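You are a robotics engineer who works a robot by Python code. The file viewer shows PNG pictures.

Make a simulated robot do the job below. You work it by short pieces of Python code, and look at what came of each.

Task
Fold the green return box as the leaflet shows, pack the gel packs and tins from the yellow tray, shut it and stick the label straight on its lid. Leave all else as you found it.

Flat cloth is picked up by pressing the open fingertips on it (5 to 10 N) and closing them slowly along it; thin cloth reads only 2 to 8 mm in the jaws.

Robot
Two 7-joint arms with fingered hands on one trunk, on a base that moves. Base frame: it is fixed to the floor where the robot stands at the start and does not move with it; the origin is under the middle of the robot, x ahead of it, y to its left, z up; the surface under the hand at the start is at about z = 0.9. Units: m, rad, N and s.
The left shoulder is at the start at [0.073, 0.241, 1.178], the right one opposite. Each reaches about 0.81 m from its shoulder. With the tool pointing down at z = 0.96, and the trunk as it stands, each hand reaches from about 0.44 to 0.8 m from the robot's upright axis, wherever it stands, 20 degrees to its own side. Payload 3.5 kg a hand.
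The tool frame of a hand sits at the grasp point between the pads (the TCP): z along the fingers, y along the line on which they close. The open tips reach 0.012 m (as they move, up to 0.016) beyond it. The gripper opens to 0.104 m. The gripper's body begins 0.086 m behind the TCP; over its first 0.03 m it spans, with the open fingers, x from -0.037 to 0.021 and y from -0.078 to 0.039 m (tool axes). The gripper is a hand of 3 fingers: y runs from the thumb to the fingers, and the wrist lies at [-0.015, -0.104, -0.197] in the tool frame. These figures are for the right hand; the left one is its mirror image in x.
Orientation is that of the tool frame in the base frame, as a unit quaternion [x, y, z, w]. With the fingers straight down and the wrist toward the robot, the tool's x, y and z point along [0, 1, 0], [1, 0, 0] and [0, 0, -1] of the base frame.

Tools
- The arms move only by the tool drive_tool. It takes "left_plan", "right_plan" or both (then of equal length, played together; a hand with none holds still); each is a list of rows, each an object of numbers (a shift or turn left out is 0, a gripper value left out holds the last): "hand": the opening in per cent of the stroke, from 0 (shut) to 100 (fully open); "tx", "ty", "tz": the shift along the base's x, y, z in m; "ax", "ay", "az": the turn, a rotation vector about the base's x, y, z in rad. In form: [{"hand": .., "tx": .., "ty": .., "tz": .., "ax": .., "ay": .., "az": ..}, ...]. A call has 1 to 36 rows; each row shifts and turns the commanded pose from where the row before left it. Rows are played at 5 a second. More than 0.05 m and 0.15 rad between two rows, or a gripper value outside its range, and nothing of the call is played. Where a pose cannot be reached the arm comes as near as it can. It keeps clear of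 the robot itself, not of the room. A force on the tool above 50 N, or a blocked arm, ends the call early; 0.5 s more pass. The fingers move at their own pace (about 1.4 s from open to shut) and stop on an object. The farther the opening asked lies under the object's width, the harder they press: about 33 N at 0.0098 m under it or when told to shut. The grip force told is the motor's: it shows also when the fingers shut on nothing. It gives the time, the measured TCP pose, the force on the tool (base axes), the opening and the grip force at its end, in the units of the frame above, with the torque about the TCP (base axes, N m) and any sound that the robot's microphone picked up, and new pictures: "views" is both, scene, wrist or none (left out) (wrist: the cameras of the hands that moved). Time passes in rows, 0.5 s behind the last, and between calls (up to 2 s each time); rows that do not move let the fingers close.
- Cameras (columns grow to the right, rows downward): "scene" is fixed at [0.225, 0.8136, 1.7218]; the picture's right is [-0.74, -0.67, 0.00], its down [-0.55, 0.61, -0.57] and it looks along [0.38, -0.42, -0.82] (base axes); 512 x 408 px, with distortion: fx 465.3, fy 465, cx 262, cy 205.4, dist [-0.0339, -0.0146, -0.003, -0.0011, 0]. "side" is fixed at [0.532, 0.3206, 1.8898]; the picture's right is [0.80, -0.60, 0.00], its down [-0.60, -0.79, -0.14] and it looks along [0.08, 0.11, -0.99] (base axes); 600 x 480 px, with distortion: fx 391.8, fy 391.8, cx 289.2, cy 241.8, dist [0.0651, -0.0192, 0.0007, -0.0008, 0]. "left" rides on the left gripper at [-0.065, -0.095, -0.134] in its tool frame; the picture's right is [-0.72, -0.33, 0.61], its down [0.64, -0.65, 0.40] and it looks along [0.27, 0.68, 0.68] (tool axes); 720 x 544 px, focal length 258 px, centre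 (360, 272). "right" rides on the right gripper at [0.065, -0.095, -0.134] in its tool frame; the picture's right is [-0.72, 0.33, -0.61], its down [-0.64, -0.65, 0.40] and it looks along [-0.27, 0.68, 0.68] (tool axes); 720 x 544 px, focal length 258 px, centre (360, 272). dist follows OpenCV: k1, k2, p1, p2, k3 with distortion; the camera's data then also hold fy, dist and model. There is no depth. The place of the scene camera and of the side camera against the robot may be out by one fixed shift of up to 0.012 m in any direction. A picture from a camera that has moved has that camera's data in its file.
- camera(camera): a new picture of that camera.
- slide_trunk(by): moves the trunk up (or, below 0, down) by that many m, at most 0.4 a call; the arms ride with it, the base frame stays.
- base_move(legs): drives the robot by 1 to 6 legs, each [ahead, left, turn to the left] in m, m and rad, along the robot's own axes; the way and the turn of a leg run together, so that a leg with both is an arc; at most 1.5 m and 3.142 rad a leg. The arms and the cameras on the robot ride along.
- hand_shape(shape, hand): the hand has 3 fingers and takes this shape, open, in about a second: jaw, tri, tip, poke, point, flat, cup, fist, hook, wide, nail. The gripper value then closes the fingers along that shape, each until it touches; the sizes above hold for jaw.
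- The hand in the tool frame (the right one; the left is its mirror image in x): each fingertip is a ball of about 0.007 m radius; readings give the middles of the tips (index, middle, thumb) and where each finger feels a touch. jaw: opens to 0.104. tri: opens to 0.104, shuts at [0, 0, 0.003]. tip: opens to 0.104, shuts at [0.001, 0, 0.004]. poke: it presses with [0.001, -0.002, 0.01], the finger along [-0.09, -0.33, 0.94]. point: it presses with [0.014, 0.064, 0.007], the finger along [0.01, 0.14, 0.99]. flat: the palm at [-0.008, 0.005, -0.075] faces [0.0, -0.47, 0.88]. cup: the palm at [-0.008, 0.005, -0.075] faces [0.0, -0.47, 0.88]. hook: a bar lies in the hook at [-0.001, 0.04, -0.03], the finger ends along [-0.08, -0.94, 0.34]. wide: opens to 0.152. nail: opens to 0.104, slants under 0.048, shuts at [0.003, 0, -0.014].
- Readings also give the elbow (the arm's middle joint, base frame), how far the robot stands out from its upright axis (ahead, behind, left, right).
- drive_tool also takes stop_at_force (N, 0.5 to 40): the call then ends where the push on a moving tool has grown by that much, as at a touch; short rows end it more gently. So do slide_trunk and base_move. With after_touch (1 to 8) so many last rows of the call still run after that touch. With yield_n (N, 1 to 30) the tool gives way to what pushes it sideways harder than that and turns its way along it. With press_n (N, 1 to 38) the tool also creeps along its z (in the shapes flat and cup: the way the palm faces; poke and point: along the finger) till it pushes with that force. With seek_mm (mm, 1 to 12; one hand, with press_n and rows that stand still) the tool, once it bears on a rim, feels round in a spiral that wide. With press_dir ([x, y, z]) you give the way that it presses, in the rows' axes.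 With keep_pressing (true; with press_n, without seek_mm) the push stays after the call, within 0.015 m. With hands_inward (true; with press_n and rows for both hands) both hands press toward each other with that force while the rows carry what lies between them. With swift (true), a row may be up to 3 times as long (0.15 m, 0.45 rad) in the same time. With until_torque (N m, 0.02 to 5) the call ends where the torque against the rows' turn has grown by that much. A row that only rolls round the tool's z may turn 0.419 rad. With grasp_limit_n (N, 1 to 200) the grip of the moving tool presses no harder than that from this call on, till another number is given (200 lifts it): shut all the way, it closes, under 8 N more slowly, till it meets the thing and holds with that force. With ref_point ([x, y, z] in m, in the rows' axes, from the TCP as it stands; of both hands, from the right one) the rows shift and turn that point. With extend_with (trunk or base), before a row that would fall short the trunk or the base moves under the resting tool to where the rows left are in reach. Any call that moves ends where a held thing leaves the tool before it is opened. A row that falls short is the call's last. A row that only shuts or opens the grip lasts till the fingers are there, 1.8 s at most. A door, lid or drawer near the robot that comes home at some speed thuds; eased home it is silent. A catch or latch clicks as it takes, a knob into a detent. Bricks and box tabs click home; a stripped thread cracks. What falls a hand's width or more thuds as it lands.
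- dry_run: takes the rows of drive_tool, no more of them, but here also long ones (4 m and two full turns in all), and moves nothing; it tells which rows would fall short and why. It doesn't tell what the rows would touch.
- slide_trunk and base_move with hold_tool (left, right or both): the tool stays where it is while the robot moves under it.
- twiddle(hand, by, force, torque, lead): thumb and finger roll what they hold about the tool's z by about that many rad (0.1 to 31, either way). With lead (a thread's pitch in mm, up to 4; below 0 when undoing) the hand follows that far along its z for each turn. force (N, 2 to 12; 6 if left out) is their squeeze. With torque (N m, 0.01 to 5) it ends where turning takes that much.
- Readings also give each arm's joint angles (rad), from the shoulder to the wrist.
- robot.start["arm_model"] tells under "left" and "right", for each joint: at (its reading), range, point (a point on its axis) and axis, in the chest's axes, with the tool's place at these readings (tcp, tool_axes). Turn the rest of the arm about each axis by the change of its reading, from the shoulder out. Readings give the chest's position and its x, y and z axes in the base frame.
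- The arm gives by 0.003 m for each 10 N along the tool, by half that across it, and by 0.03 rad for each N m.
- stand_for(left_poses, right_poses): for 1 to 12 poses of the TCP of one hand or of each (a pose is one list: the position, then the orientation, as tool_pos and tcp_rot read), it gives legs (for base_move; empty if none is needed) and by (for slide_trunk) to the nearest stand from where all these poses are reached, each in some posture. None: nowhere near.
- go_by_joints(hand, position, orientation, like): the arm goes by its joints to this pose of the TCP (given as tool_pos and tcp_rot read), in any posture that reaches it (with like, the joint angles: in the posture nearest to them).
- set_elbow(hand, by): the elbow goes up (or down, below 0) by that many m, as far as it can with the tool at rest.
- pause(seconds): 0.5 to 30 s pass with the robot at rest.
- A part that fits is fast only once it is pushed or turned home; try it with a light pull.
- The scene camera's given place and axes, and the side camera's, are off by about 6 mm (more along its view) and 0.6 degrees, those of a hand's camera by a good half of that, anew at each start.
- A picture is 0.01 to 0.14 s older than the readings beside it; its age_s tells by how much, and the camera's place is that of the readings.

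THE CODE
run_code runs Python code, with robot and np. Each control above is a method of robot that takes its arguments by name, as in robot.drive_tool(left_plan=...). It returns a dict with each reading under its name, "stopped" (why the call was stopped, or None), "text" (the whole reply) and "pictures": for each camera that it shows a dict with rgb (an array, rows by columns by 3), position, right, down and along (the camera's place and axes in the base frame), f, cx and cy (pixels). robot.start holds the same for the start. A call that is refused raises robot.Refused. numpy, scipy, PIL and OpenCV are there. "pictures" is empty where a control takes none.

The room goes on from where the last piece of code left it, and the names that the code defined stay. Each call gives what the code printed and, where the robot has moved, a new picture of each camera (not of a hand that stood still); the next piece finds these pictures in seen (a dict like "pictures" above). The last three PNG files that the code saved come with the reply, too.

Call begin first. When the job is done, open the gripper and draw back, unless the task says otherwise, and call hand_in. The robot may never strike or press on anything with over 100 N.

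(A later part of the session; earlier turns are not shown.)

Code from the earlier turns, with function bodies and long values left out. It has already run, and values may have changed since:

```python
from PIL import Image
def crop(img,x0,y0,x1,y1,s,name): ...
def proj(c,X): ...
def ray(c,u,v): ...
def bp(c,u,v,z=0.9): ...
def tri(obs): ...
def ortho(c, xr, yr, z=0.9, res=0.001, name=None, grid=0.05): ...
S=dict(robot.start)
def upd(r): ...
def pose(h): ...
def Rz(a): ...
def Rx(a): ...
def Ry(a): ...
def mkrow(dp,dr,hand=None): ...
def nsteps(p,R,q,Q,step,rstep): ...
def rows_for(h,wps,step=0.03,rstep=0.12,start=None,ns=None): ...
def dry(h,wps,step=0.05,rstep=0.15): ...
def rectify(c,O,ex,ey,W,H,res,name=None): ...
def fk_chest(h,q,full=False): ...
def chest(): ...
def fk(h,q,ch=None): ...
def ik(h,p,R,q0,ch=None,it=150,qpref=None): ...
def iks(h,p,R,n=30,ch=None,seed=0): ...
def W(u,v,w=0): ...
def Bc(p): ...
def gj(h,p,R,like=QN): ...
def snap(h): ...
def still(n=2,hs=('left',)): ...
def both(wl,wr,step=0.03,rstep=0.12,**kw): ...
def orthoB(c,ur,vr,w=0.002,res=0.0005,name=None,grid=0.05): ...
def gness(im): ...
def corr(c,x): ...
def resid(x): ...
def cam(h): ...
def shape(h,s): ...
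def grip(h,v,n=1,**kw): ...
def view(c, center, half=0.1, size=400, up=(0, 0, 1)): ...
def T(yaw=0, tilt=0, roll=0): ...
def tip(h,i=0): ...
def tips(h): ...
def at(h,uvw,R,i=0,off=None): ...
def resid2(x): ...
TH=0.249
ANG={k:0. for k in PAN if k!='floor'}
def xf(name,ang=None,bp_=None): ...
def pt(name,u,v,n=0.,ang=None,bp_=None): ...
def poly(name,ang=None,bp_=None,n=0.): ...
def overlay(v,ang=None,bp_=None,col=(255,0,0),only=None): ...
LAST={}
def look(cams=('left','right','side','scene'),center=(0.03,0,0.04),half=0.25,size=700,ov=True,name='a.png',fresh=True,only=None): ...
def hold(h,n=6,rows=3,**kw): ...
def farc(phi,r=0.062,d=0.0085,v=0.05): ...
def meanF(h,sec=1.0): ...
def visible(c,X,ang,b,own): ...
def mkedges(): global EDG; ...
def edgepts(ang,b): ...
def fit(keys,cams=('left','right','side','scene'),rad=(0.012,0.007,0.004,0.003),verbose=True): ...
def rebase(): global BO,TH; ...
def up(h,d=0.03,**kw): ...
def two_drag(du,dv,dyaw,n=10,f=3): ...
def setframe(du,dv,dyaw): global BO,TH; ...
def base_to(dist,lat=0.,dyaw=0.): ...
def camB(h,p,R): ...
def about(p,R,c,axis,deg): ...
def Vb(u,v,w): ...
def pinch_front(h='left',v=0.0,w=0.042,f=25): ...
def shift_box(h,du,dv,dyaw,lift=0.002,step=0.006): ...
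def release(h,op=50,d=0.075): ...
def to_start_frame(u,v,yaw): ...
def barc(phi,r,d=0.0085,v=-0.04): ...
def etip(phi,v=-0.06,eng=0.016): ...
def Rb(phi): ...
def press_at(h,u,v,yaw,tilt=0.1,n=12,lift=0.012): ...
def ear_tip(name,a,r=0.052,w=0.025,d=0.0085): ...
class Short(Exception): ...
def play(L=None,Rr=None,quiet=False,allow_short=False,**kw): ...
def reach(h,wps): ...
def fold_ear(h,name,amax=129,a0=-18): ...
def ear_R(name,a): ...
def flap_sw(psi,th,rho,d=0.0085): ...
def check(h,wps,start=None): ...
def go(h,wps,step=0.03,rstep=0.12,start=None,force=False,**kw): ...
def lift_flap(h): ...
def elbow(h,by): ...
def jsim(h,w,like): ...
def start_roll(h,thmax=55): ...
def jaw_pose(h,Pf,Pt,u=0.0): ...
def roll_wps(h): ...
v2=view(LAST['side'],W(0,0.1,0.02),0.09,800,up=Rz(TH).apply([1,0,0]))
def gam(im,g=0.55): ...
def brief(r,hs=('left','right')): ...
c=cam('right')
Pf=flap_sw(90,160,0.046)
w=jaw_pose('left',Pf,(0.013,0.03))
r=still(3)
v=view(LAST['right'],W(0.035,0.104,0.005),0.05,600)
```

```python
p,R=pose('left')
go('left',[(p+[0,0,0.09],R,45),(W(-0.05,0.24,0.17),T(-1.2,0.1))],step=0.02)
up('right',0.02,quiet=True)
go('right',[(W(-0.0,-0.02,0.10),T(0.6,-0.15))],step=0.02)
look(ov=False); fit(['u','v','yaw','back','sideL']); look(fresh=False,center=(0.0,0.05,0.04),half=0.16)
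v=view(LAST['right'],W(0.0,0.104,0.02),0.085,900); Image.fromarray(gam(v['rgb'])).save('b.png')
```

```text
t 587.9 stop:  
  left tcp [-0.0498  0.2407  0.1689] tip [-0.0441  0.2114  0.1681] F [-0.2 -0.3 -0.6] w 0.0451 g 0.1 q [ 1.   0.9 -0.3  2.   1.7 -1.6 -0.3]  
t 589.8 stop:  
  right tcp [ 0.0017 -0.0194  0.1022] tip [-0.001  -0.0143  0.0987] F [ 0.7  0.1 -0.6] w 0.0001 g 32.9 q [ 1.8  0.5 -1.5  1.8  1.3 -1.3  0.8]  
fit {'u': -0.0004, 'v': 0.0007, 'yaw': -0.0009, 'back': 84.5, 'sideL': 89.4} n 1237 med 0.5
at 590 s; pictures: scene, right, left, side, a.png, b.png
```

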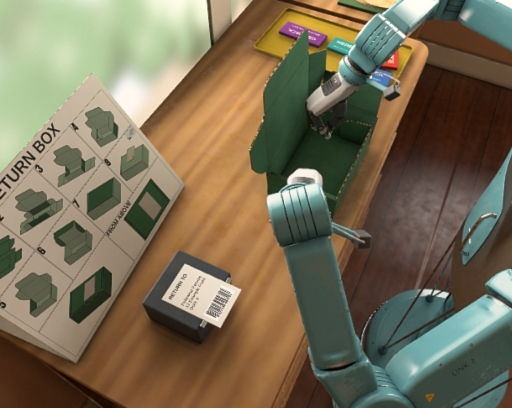

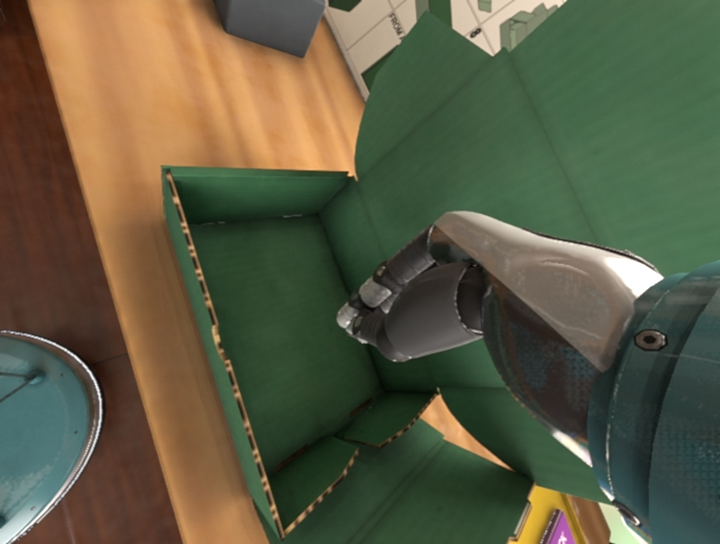

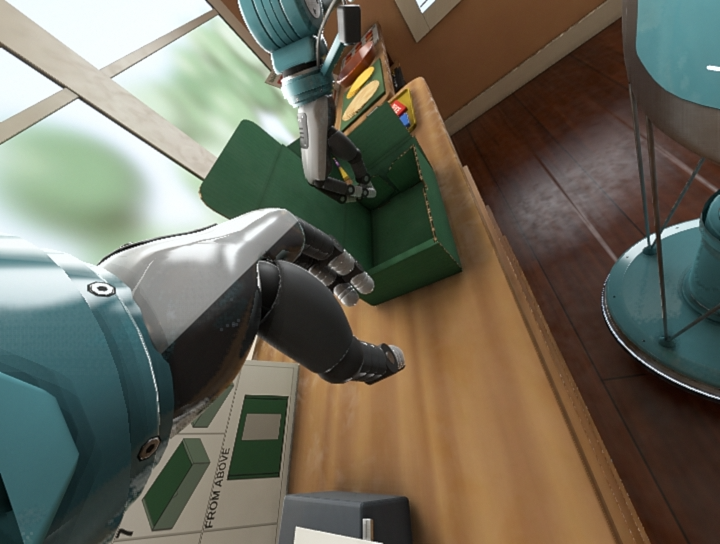

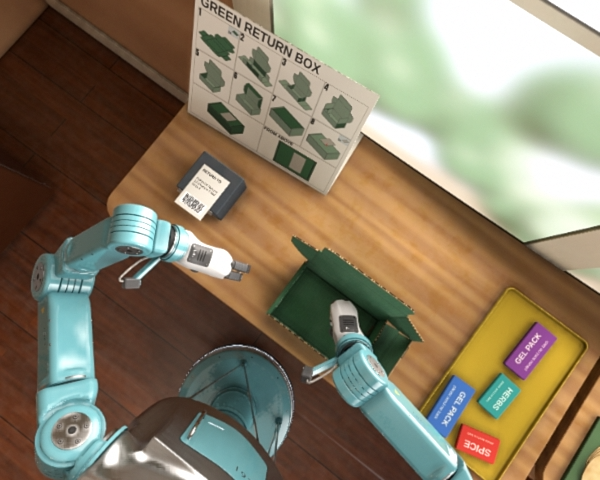

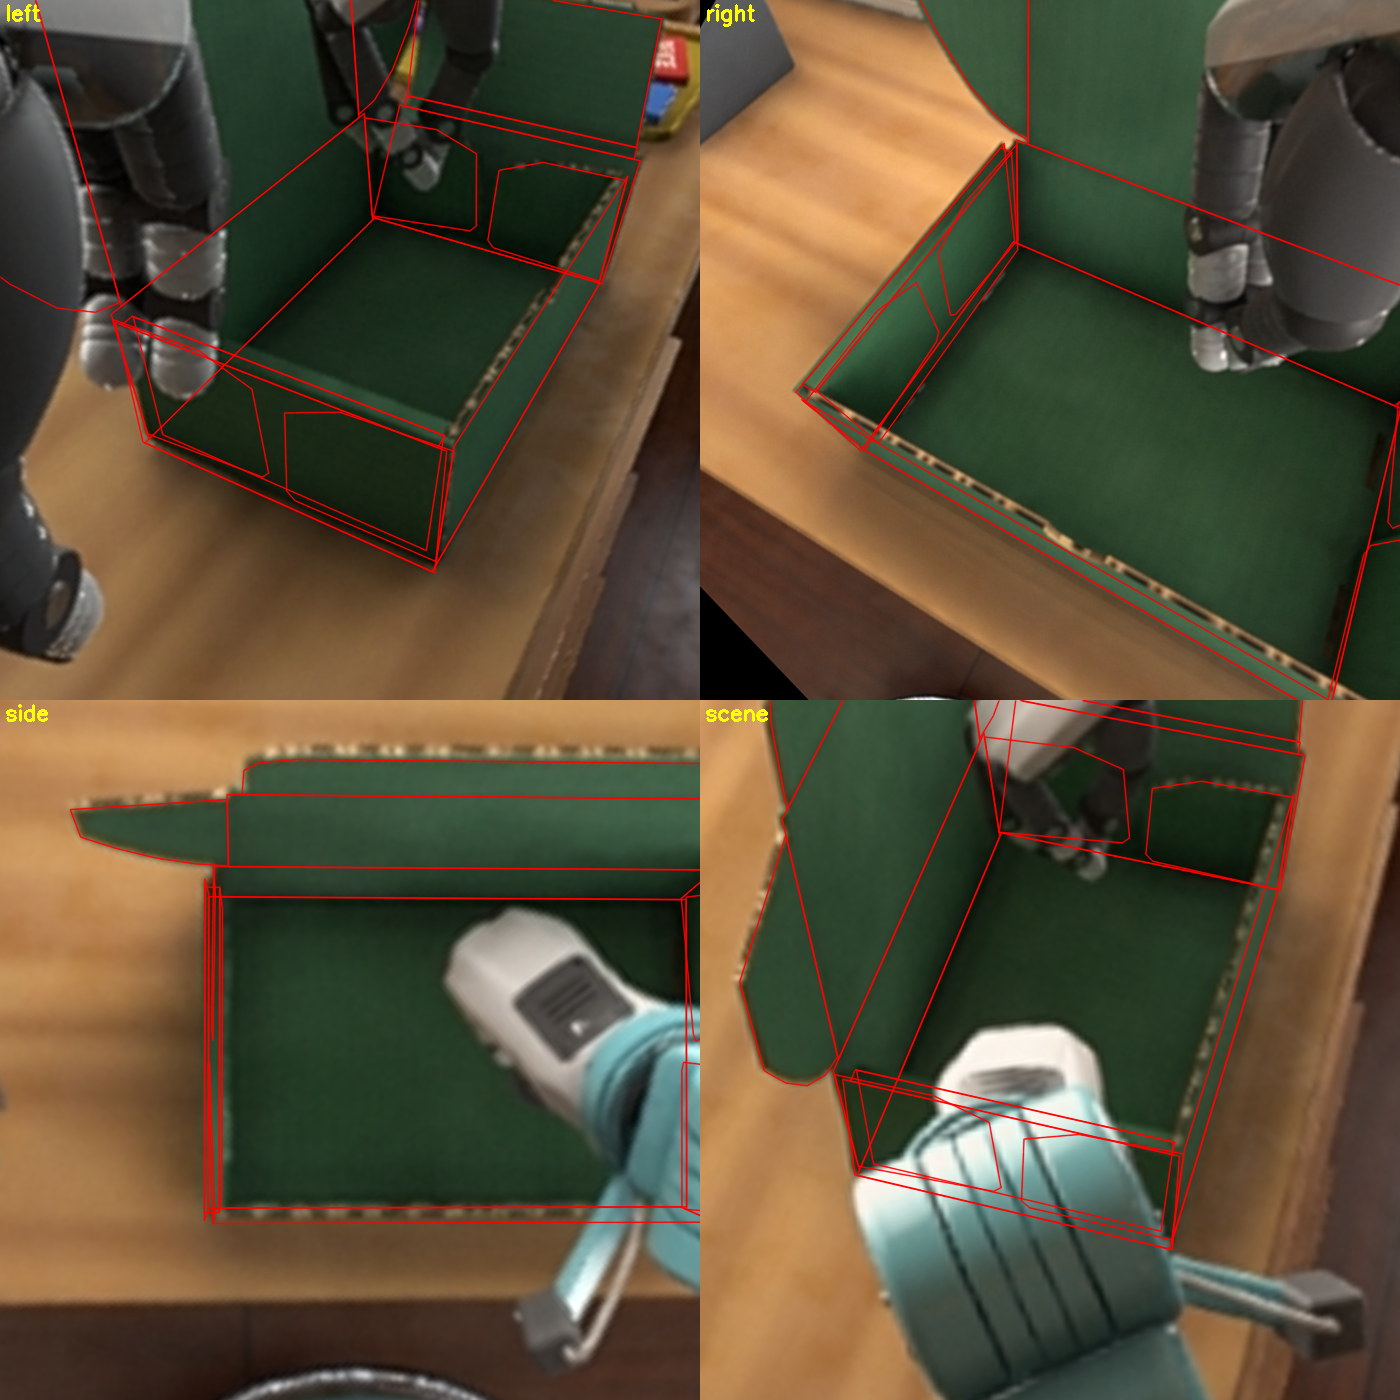

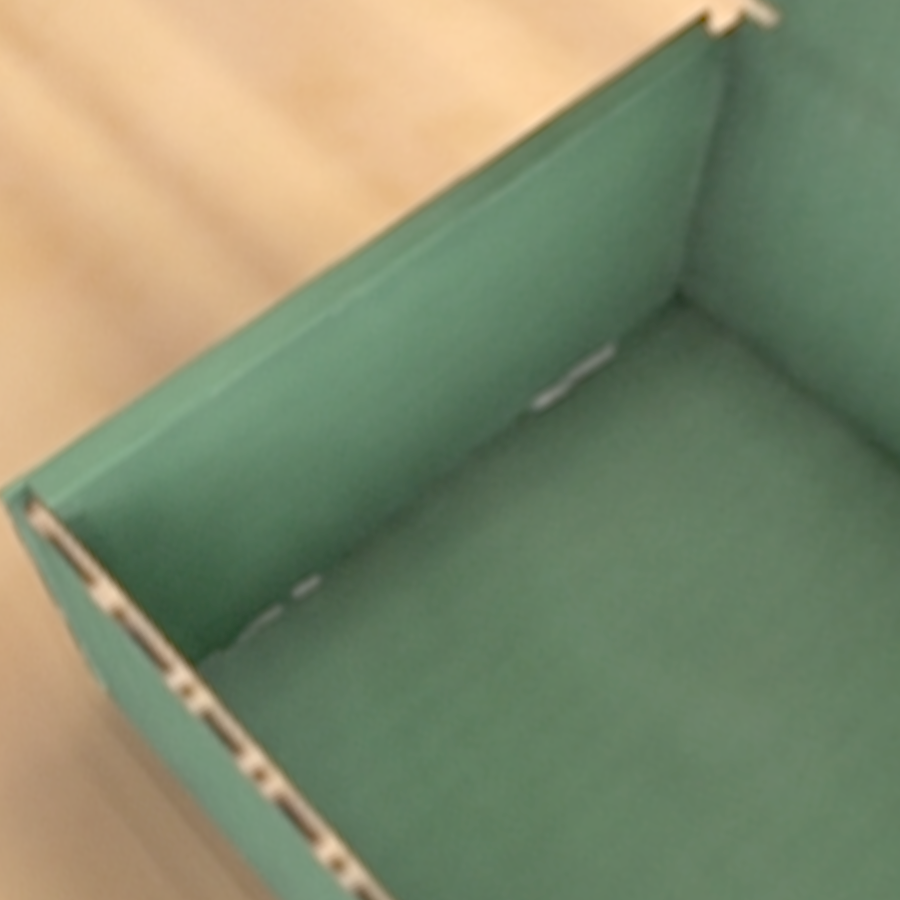

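```python
rebase()
a=gam(orthoB(LAST['right'],(-0.08,0.08),(0.085,0.135),w=0.003,res=0.00016,grid=0.01)); b=gam(orthoB(LAST['right'],(-0.08,0.08),(-0.135,-0.085),w=0.003,res=0.00016,grid=0.01))
c=gam(orthoB(LAST['right'],(-0.08,0.08),(0.085,0.135),w=0.074,res=0.00016,grid=0.01))
d=gam(orthoB(LAST['side'],(-0.08,0.08),(0.085,0.135),w=0.003,res=0.00016,grid=0.01))
Image.fromarray(np.hstack([a,b,c,d])).save('a.png')
print(Bc(LAST['right']['position']),Bc(LAST['side']['position']))
```

```text
box vs start [-0.0032 -0.0129  0.    ] 0.034
[-0.097  -0.0032  0.2478] [-0.0148  0.1016  0.9763]
at 590 s; pictures: a.png
```

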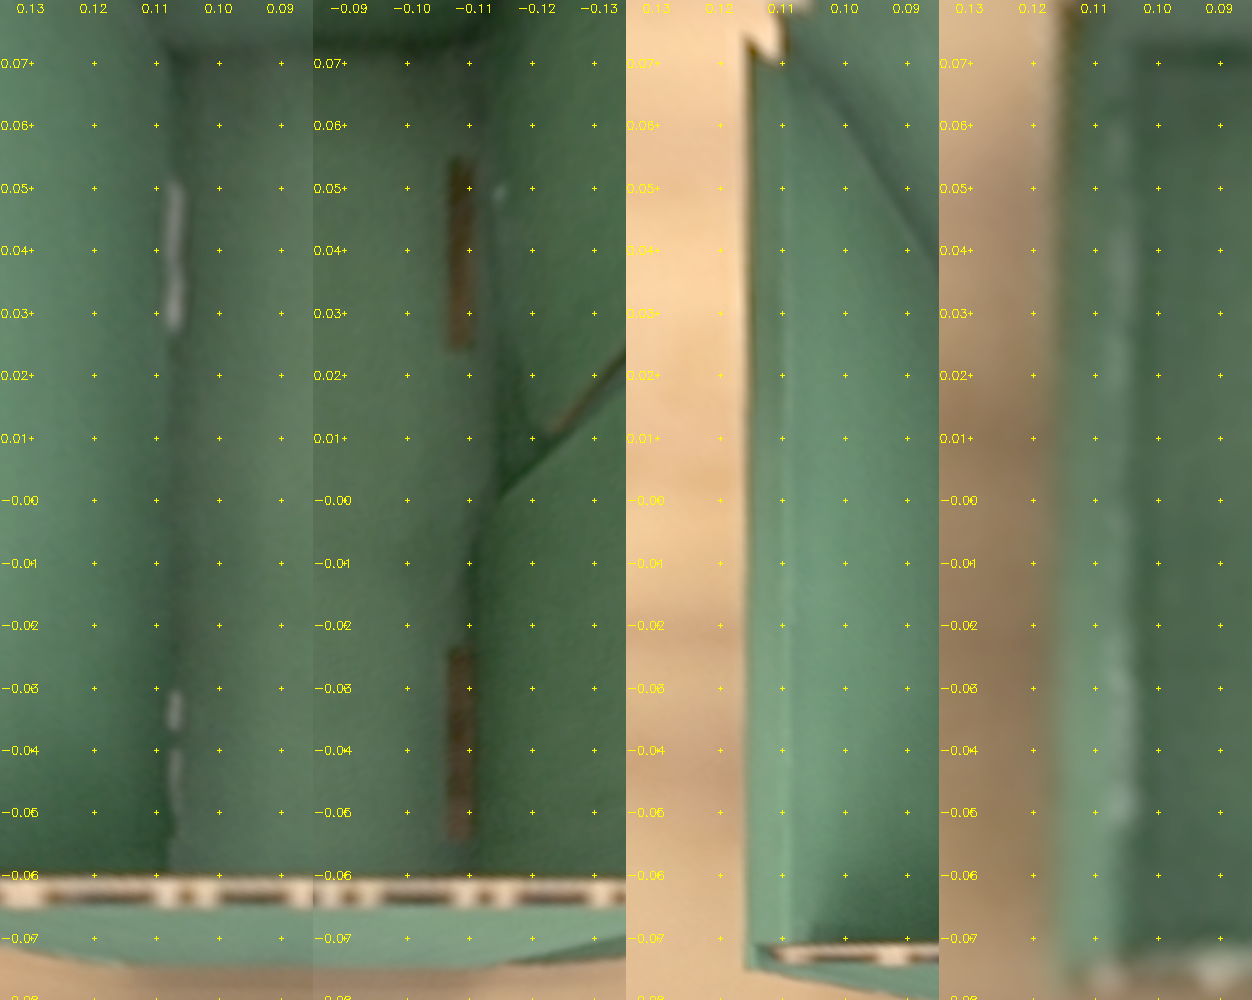

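```python
ANG['front']=92
A,B_=roll_wps('right'); print(reach('right',A+B_))
go('right',[(W(-0.03,-0.05,0.20),T(0.7,0.1)),(W(-0.03,-0.26,0.20),T(1.3,0.3),A[0][2]),(A[0][0]+Vb(-0.01,-0.02,0.01),A[0][1],A[0][2])])
go('left',[(W(-0.02,0.04,0.14),T(-0.45,0.1),0)],quiet=True); still(3,('left',))
go('left',[(W(0.0,0.03,0.11),T(-0.45,0.1)),(W(0.0,0.03,0.04),T(-0.45,0.1))],quiet=True)
press_at('left',0.0,0.03,0.45,0.1,lift=0)
look(ov=False); fit(['u','v','yaw','sideR','inR']); rebase()
A,B_=roll_wps('right')
go('right',A,step=0.01,stop_at_force=8)
print(tips('right'),meanF('right',0.6))
if not S['stopped']:
    go('right',B_[:5],step=0.02,rstep=0.15,stop_at_force=9); print(tips('right'),meanF('right',0.6))
ANG.update(sideR=90,spR=70,inR=70); look(ov=False); fit(['u','v','yaw','back']); look(fresh=False,center=(0.0,-0.08,0.05),half=0.15,cams=('left','right'))
```

```text
[0.46  0.453 0.446 0.44  0.436 0.434 0.433 0.433 0.433 0.435 0.436 0.435 0.431 0.429 0.428 0.428 0.428 0.428 0.429 0.429 0.429 0.429]
t 593.3 stop:  
  right tcp [-0.0103 -0.237   0.1046] tip [-0.0168 -0.2029  0.1188] F [ 0.8 -0.1  0. ] w 0.0613 g 0.2 q [ 1.3  1.1 -1.1  1.5  2.5 -1.3 -1.4]  
t 601.0 stop:  
  left tcp [0.0007 0.0301 0.0124] tip [-0.0033  0.0264  0.0098] F [ 1.   0.2 13. ] w 0.0001 g 33.2 q [ 1.   0.4 -1.   2.   0.5 -1.5  0.8]  
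fit {'u': 0.0002, 'v': -0.0013, 'yaw': 0.0025, 'sideR': 60.8, 'inR': 15.4} n 1051 med 0.43
box vs start [-0.003  -0.0142  0.    ] 0.037
t 609.4 stop:  
  right tcp [-0.0021 -0.0939  0.0664] tip [-0.0083 -0.0585  0.0812] F [-0.3  0.2  1.7] w 0.0632 g 0.0 q [ 1.3  0.9 -1.2  1.6  2.3 -0.9 -1.2] touch [-, [-0.0122, 0.0386, 0.0133], -]
[[-0.0083 -0.0585  0.0812]
 [ 0.0089 -0.0578  0.0818]
 [-0.0024 -0.1271  0.0445]] [0.8407 0.3783 1.    ]
t 611.5 stop:  
  right tcp [ 0.0024 -0.0956  0.044 ] tip [-0.0029 -0.0683  0.0425] F [-0.8  0.1  4.2] w 0.0411 g 5.5 q [ 1.6  0.8 -1.5  1.7  1.9 -1.  -0.8] touch [[0.0057, 0.0228, 0.0067], [-0.0111, 0.0231, 0.0078], [0.0005, -0.0213, 0.0027]]
[[-0.0029 -0.0683  0.0425]
 [ 0.0132 -0.0665  0.0424]
 [ 0.0015 -0.1222  0.0397]] [ 0.3789 -2.6128  1.7   ]
fit {'u': -0.0002, 'v': -0.0, 'yaw': 0.005, 'back': 85.2} n 950 med 0.44
at 612 s; pictures: scene, right, left, side, a.png
```

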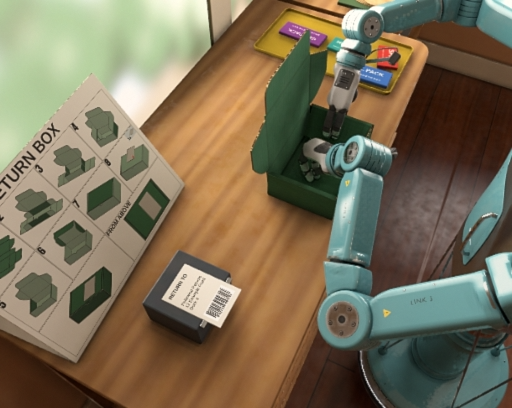

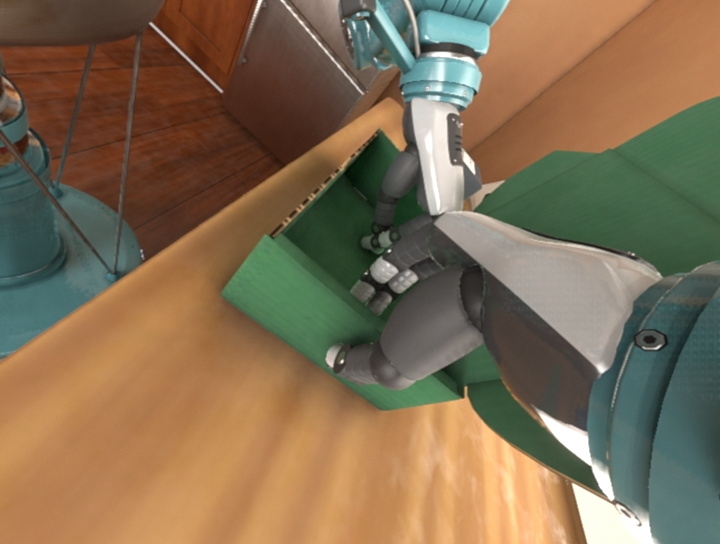

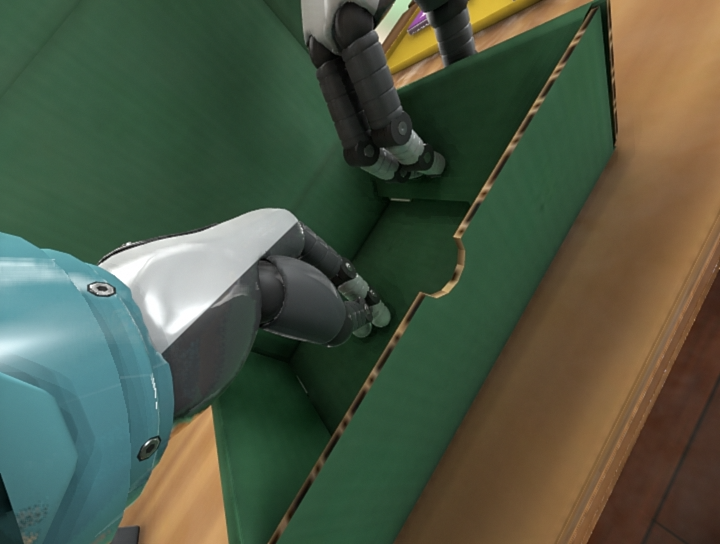

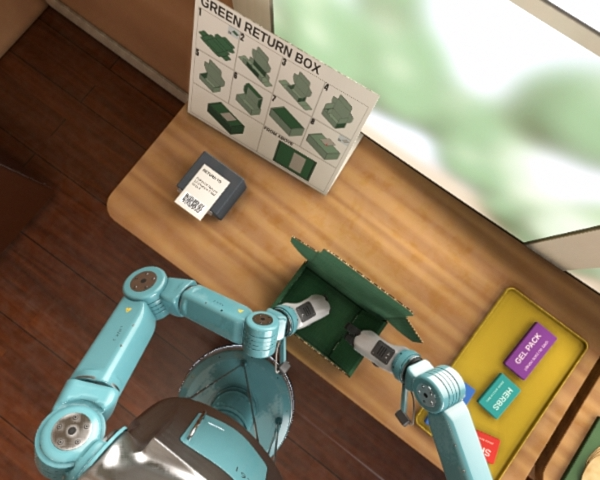

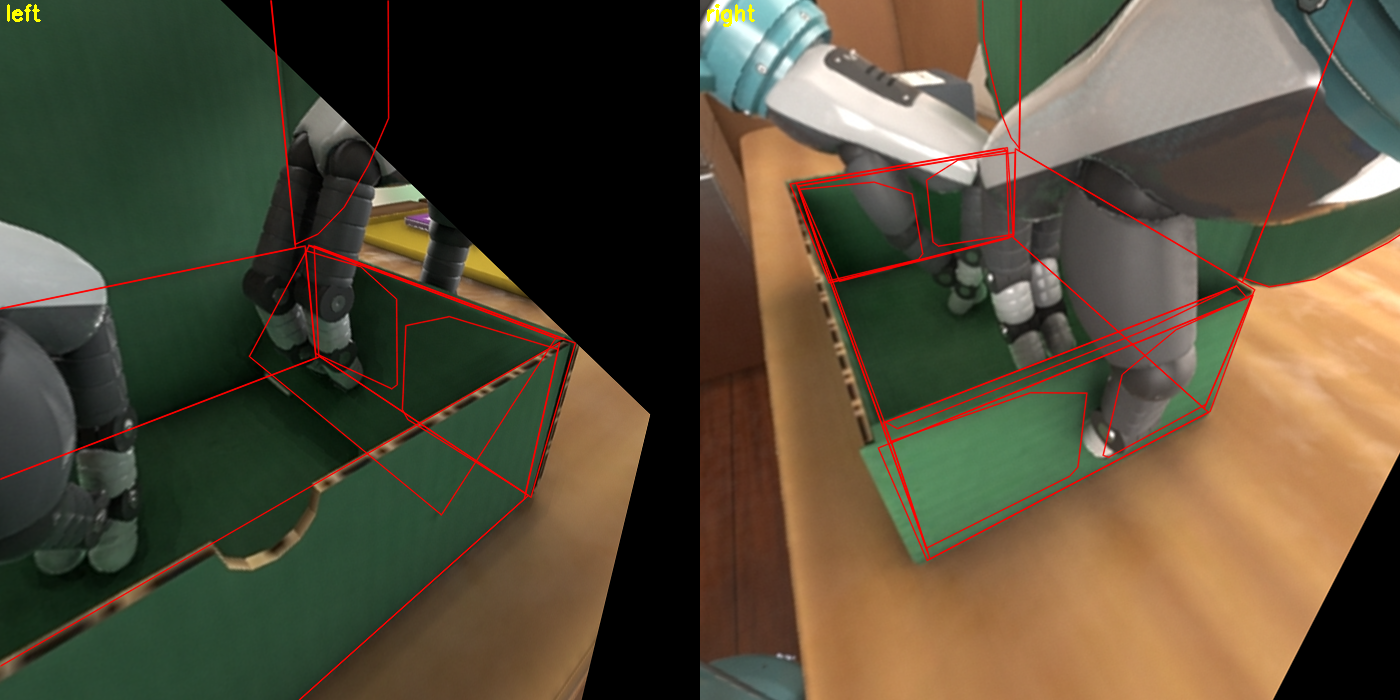

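```python
r=go('right',B_[5:],step=0.02,rstep=0.15,stop_at_force=14); print(tips('right'))
r=still(2,('right',)); brief(r,['right'])
r=grip('right',0,4); brief(r,['right'])
ANG.update(sideR=90,spR=90,inR=90); look(ov=False); fit(['u','v','yaw','back']); rebase()
r=grip('right',12,1); brief(r,['right'])
w=jaw_pose('right',flap_sw(90,160,0.046),(0.013,0.03))
r=go('right',[w],step=0.005); r=still(3,('right',)); brief(r,['right'])
p,R=pose('right')
go('right',[(p+[0,0,0.09],R,45),(W(-0.05,-0.24,0.17),T(1.2,0.1))],step=0.02)
up('left',0.02,quiet=True)
go('left',[(W(-0.0,0.02,0.10),T(-0.6,-0.15))],step=0.02)
look(ov=False); fit(['u','v','yaw','back','sideL','sideR']); rebase(); look(fresh=False,center=(0.0,0.0,0.04),half=0.18)
a=gam(orthoB(LAST['left'],(-0.08,0.08),(0.085,0.135),w=0.003,res=0.00016,grid=0.01)); b=gam(orthoB(LAST['left'],(-0.08,0.08),(-0.135,-0.085),w=0.003,res=0.00016,grid=0.01))
Image.fromarray(np.hstack([a,b])).save('b.png')
```

```text
t 614.2 stop: stopped in row 6 (right hand): the force on the tool changed by as much as was asked; the commanded pose now l 
  right tcp [ 0.0009 -0.1068  0.0357] tip [-0.0042 -0.0932  0.0313] F [-1.6 -3.9  4.2] w 0.0214 g 26.6 q [ 1.6  0.7 -1.5  1.7  1.8 -1.1 -0.7] touch [[0.006, 0.0098, 0.0044], [-0.0107, 0.01, 0.0037], [0.0005, -0.0104, 0.0009]]
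[[-0.0042 -0.0932  0.0313]
 [ 0.0116 -0.0919  0.0333]
 [ 0.0008 -0.1222  0.0349]]
t 615.1 stop:  
  right tcp [ 0.0033 -0.1099  0.0341] tip [-0.0029 -0.101   0.0312] F [-2.  -7.   4.1] w 0.0127 g 12.6 q [ 1.6  0.7 -1.5  1.7  1.8 -1.1 -0.7] touch [[0.0062, 0.0035, 0.0021], [-0.0112, 0.0036, 0.0022], [0.0012, -0.0051, 0.001]]
t 616.1 stop:  ['heard: click, click']
  right tcp [ 0.0022 -0.1084  0.0355] tip [-0.0032 -0.1009  0.0329] F [-2.8 -5.9  3.6] w 0.0077 g 33.3 q [ 1.6  0.7 -1.5  1.7  1.8 -1.1 -0.7] touch [[0.0055, 0.0045, 0.0025], [-0.0124, 0.0045, 0.0015], [0.0, -0.0057, 0.0014]]
t 616.1 stop:  ['heard: click, click']
  right tcp [ 0.0022 -0.1084  0.0355] tip [-0.0032 -0.1009  0.0329] F [-2.8 -5.9  3.6] w 0.0077 g 33.3 q [ 1.6  0.7 -1.5  1.7  1.8 -1.1 -0.7] touch [[0.0055, 0.0045, 0.0025], [-0.0124, 0.0045, 0.0015], [0.0, -0.0057, 0.0014]]
fit {'u': 0.0003, 'v': 0.0023, 'yaw': 0.0086, 'back': 85.3} n 1027 med 0.43
box vs start [-0.0028 -0.0118  0.    ] 0.045
t 618.5 stop:  
  right tcp [-0.0004 -0.1111  0.036 ] tip [-0.0054 -0.1012  0.033 ] F [ 0.5 -0.5  0. ] w 0.0147 g 0.0 q [ 1.6  0.7 -1.5  1.7  1.8 -1.1 -0.7] touch [[0.005, 0.0042, 0.0028], [-0.0097, 0.0043, 0.003], [-0.0005, -0.0059, 0.003]]
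t 619.3 stop:  
  right tcp [ 0.002  -0.1056  0.032 ] tip [-0.003  -0.0846  0.0302] F [-0.6  0.5 -0.5] w 0.0295 g 0.0 q [ 1.5  0.8 -1.4  1.7  1.9 -1.  -0.8]  
t 620.0 stop:  
  right tcp [ 0.0019 -0.1055  0.0319] tip [-0.0031 -0.0846  0.03  ] F [0.7 0.4 0.6] w 0.0293 g 0.0 q [ 1.5  0.8 -1.4  1.7  1.9 -1.  -0.8]  
t 623.2 stop:  
  right tcp [-0.0505 -0.2399  0.1705] tip [-0.0453 -0.2084  0.1696] F [ 0.9 -0.1 -0.2] w 0.0459 g 0.0 q [ 1.7  1.3 -1.3  2.   2.1 -1.2 -0.5]  
t 625.7 stop:  
  left tcp [-0.0007  0.0206  0.099 ] tip [-0.0078  0.0176  0.0977] F [ 0.3 -0.2  1.3] w 0.0001 g 33.3 q [ 1.3  0.2 -0.9  1.8  0.9 -1.8  0.6]  
fit {'u': 0.0001, 'v': 0.0001, 'yaw': -0.0092, 'back': 85.4, 'sideL': 91.5, 'sideR': 88.0} n 1078 med 0.43
box vs start [-0.0027 -0.0117  0.    ] 0.036
at 626 s; pictures: scene, right, left, side, a.png, b.png
```

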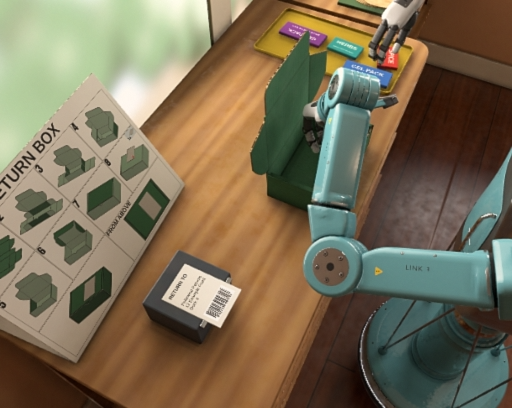

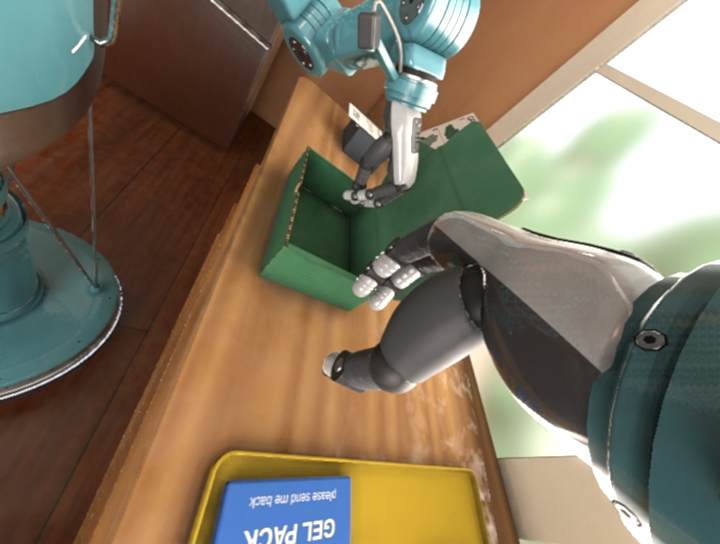

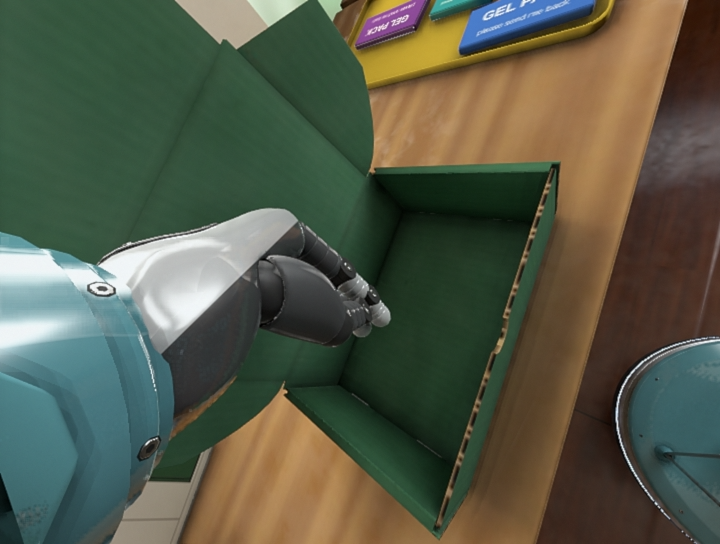

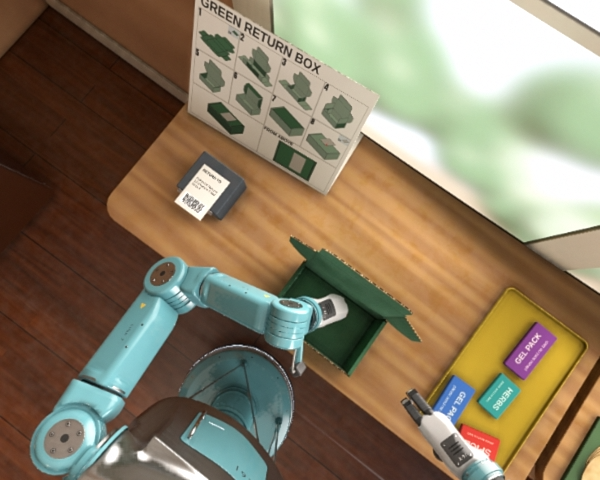

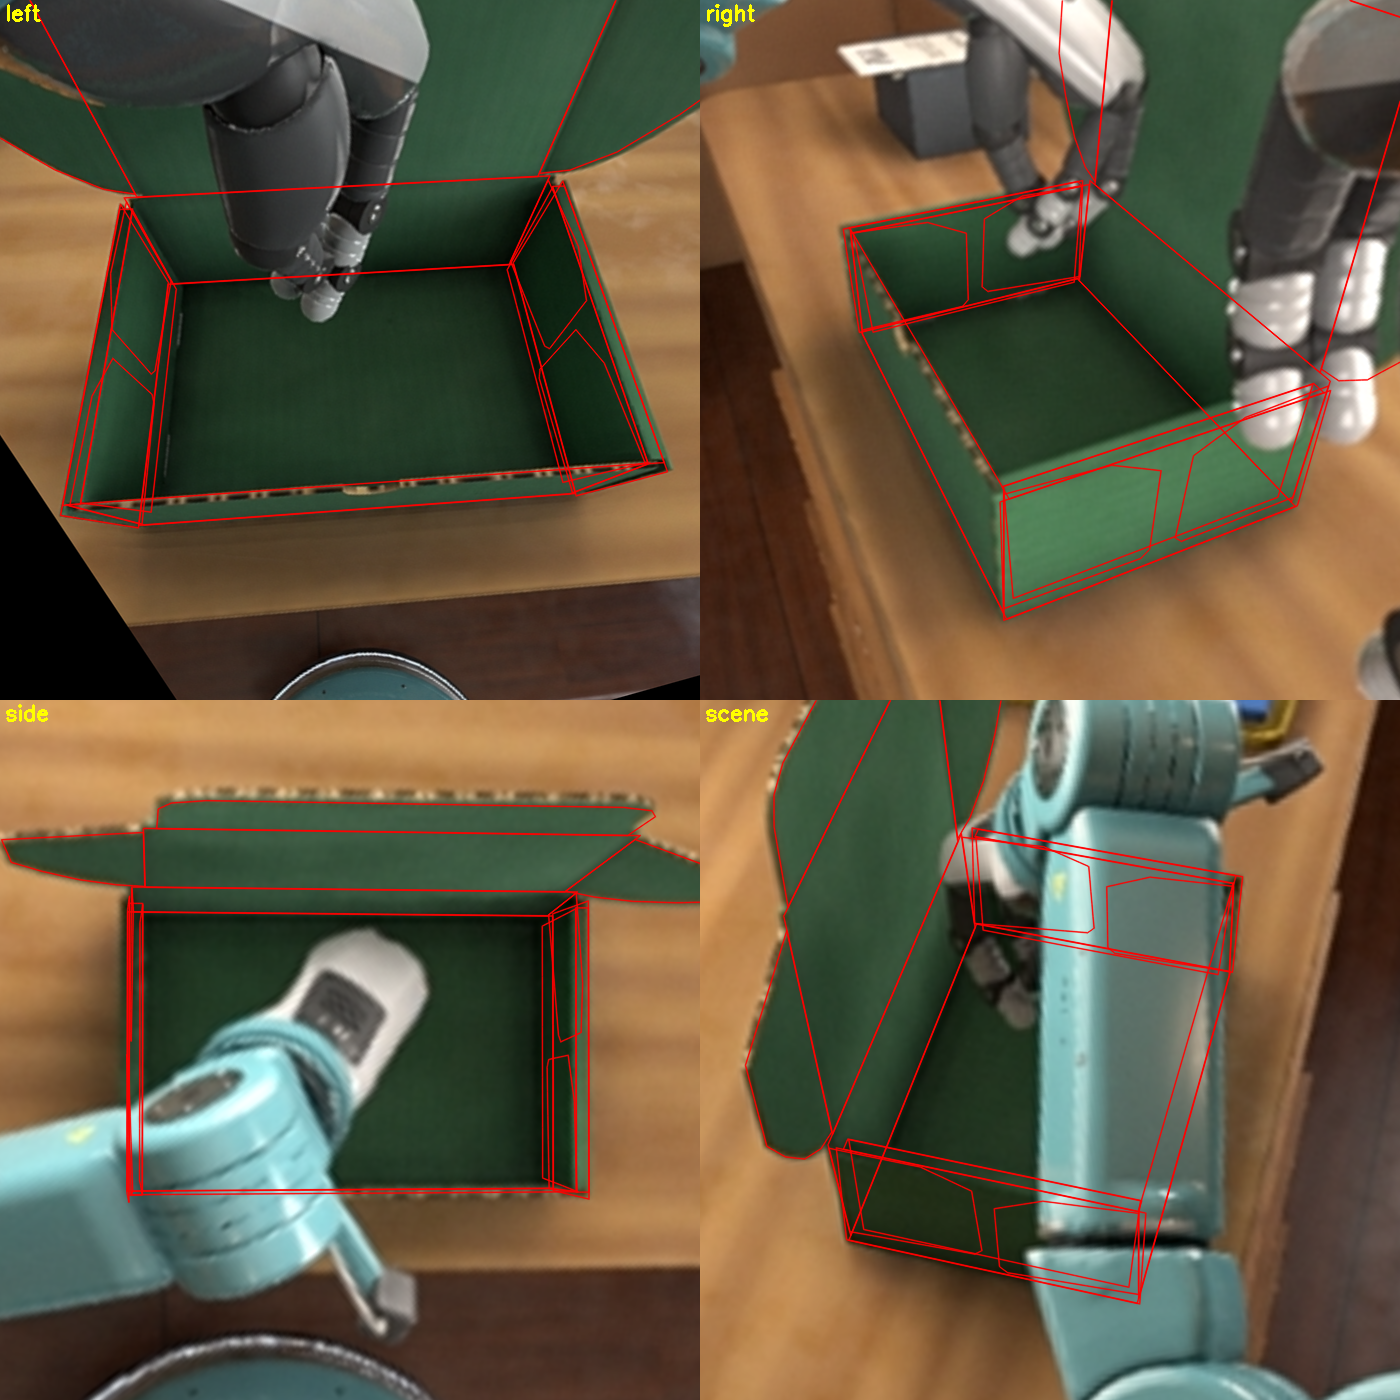

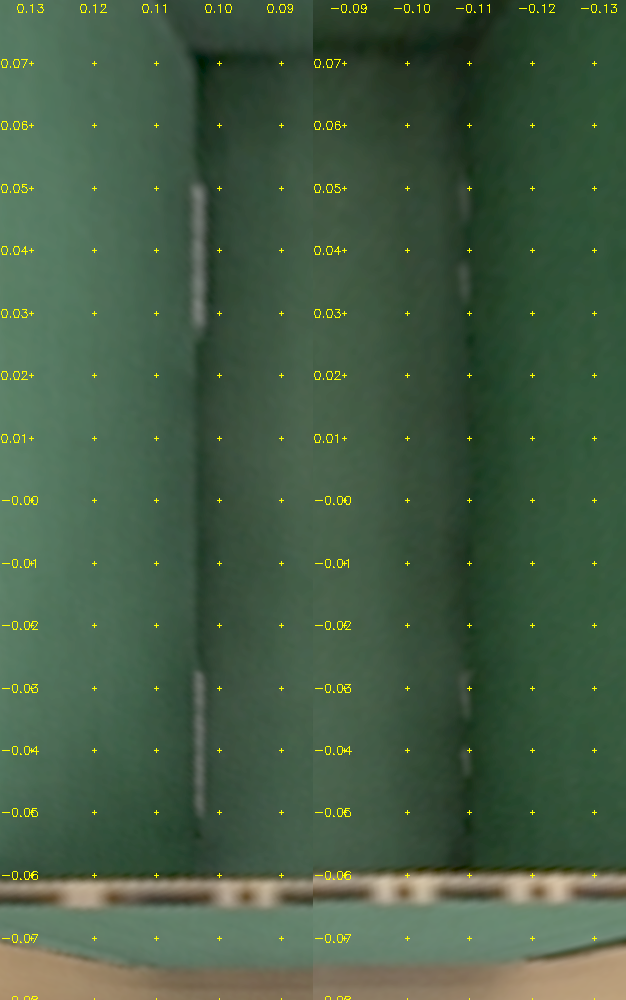

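```python
import inspect
look(ov=False,half=0.22)
c=LAST['side']; Image.fromarray(c['rgb']).resize((1200,960),Image.BICUBIC).save('b.png')
Image.fromarray(LAST['left']['rgb']).resize((1440,1088),Image.BICUBIC).save('c.png')
```

```text
at 626 s; pictures: a.png, b.png, c.png
```

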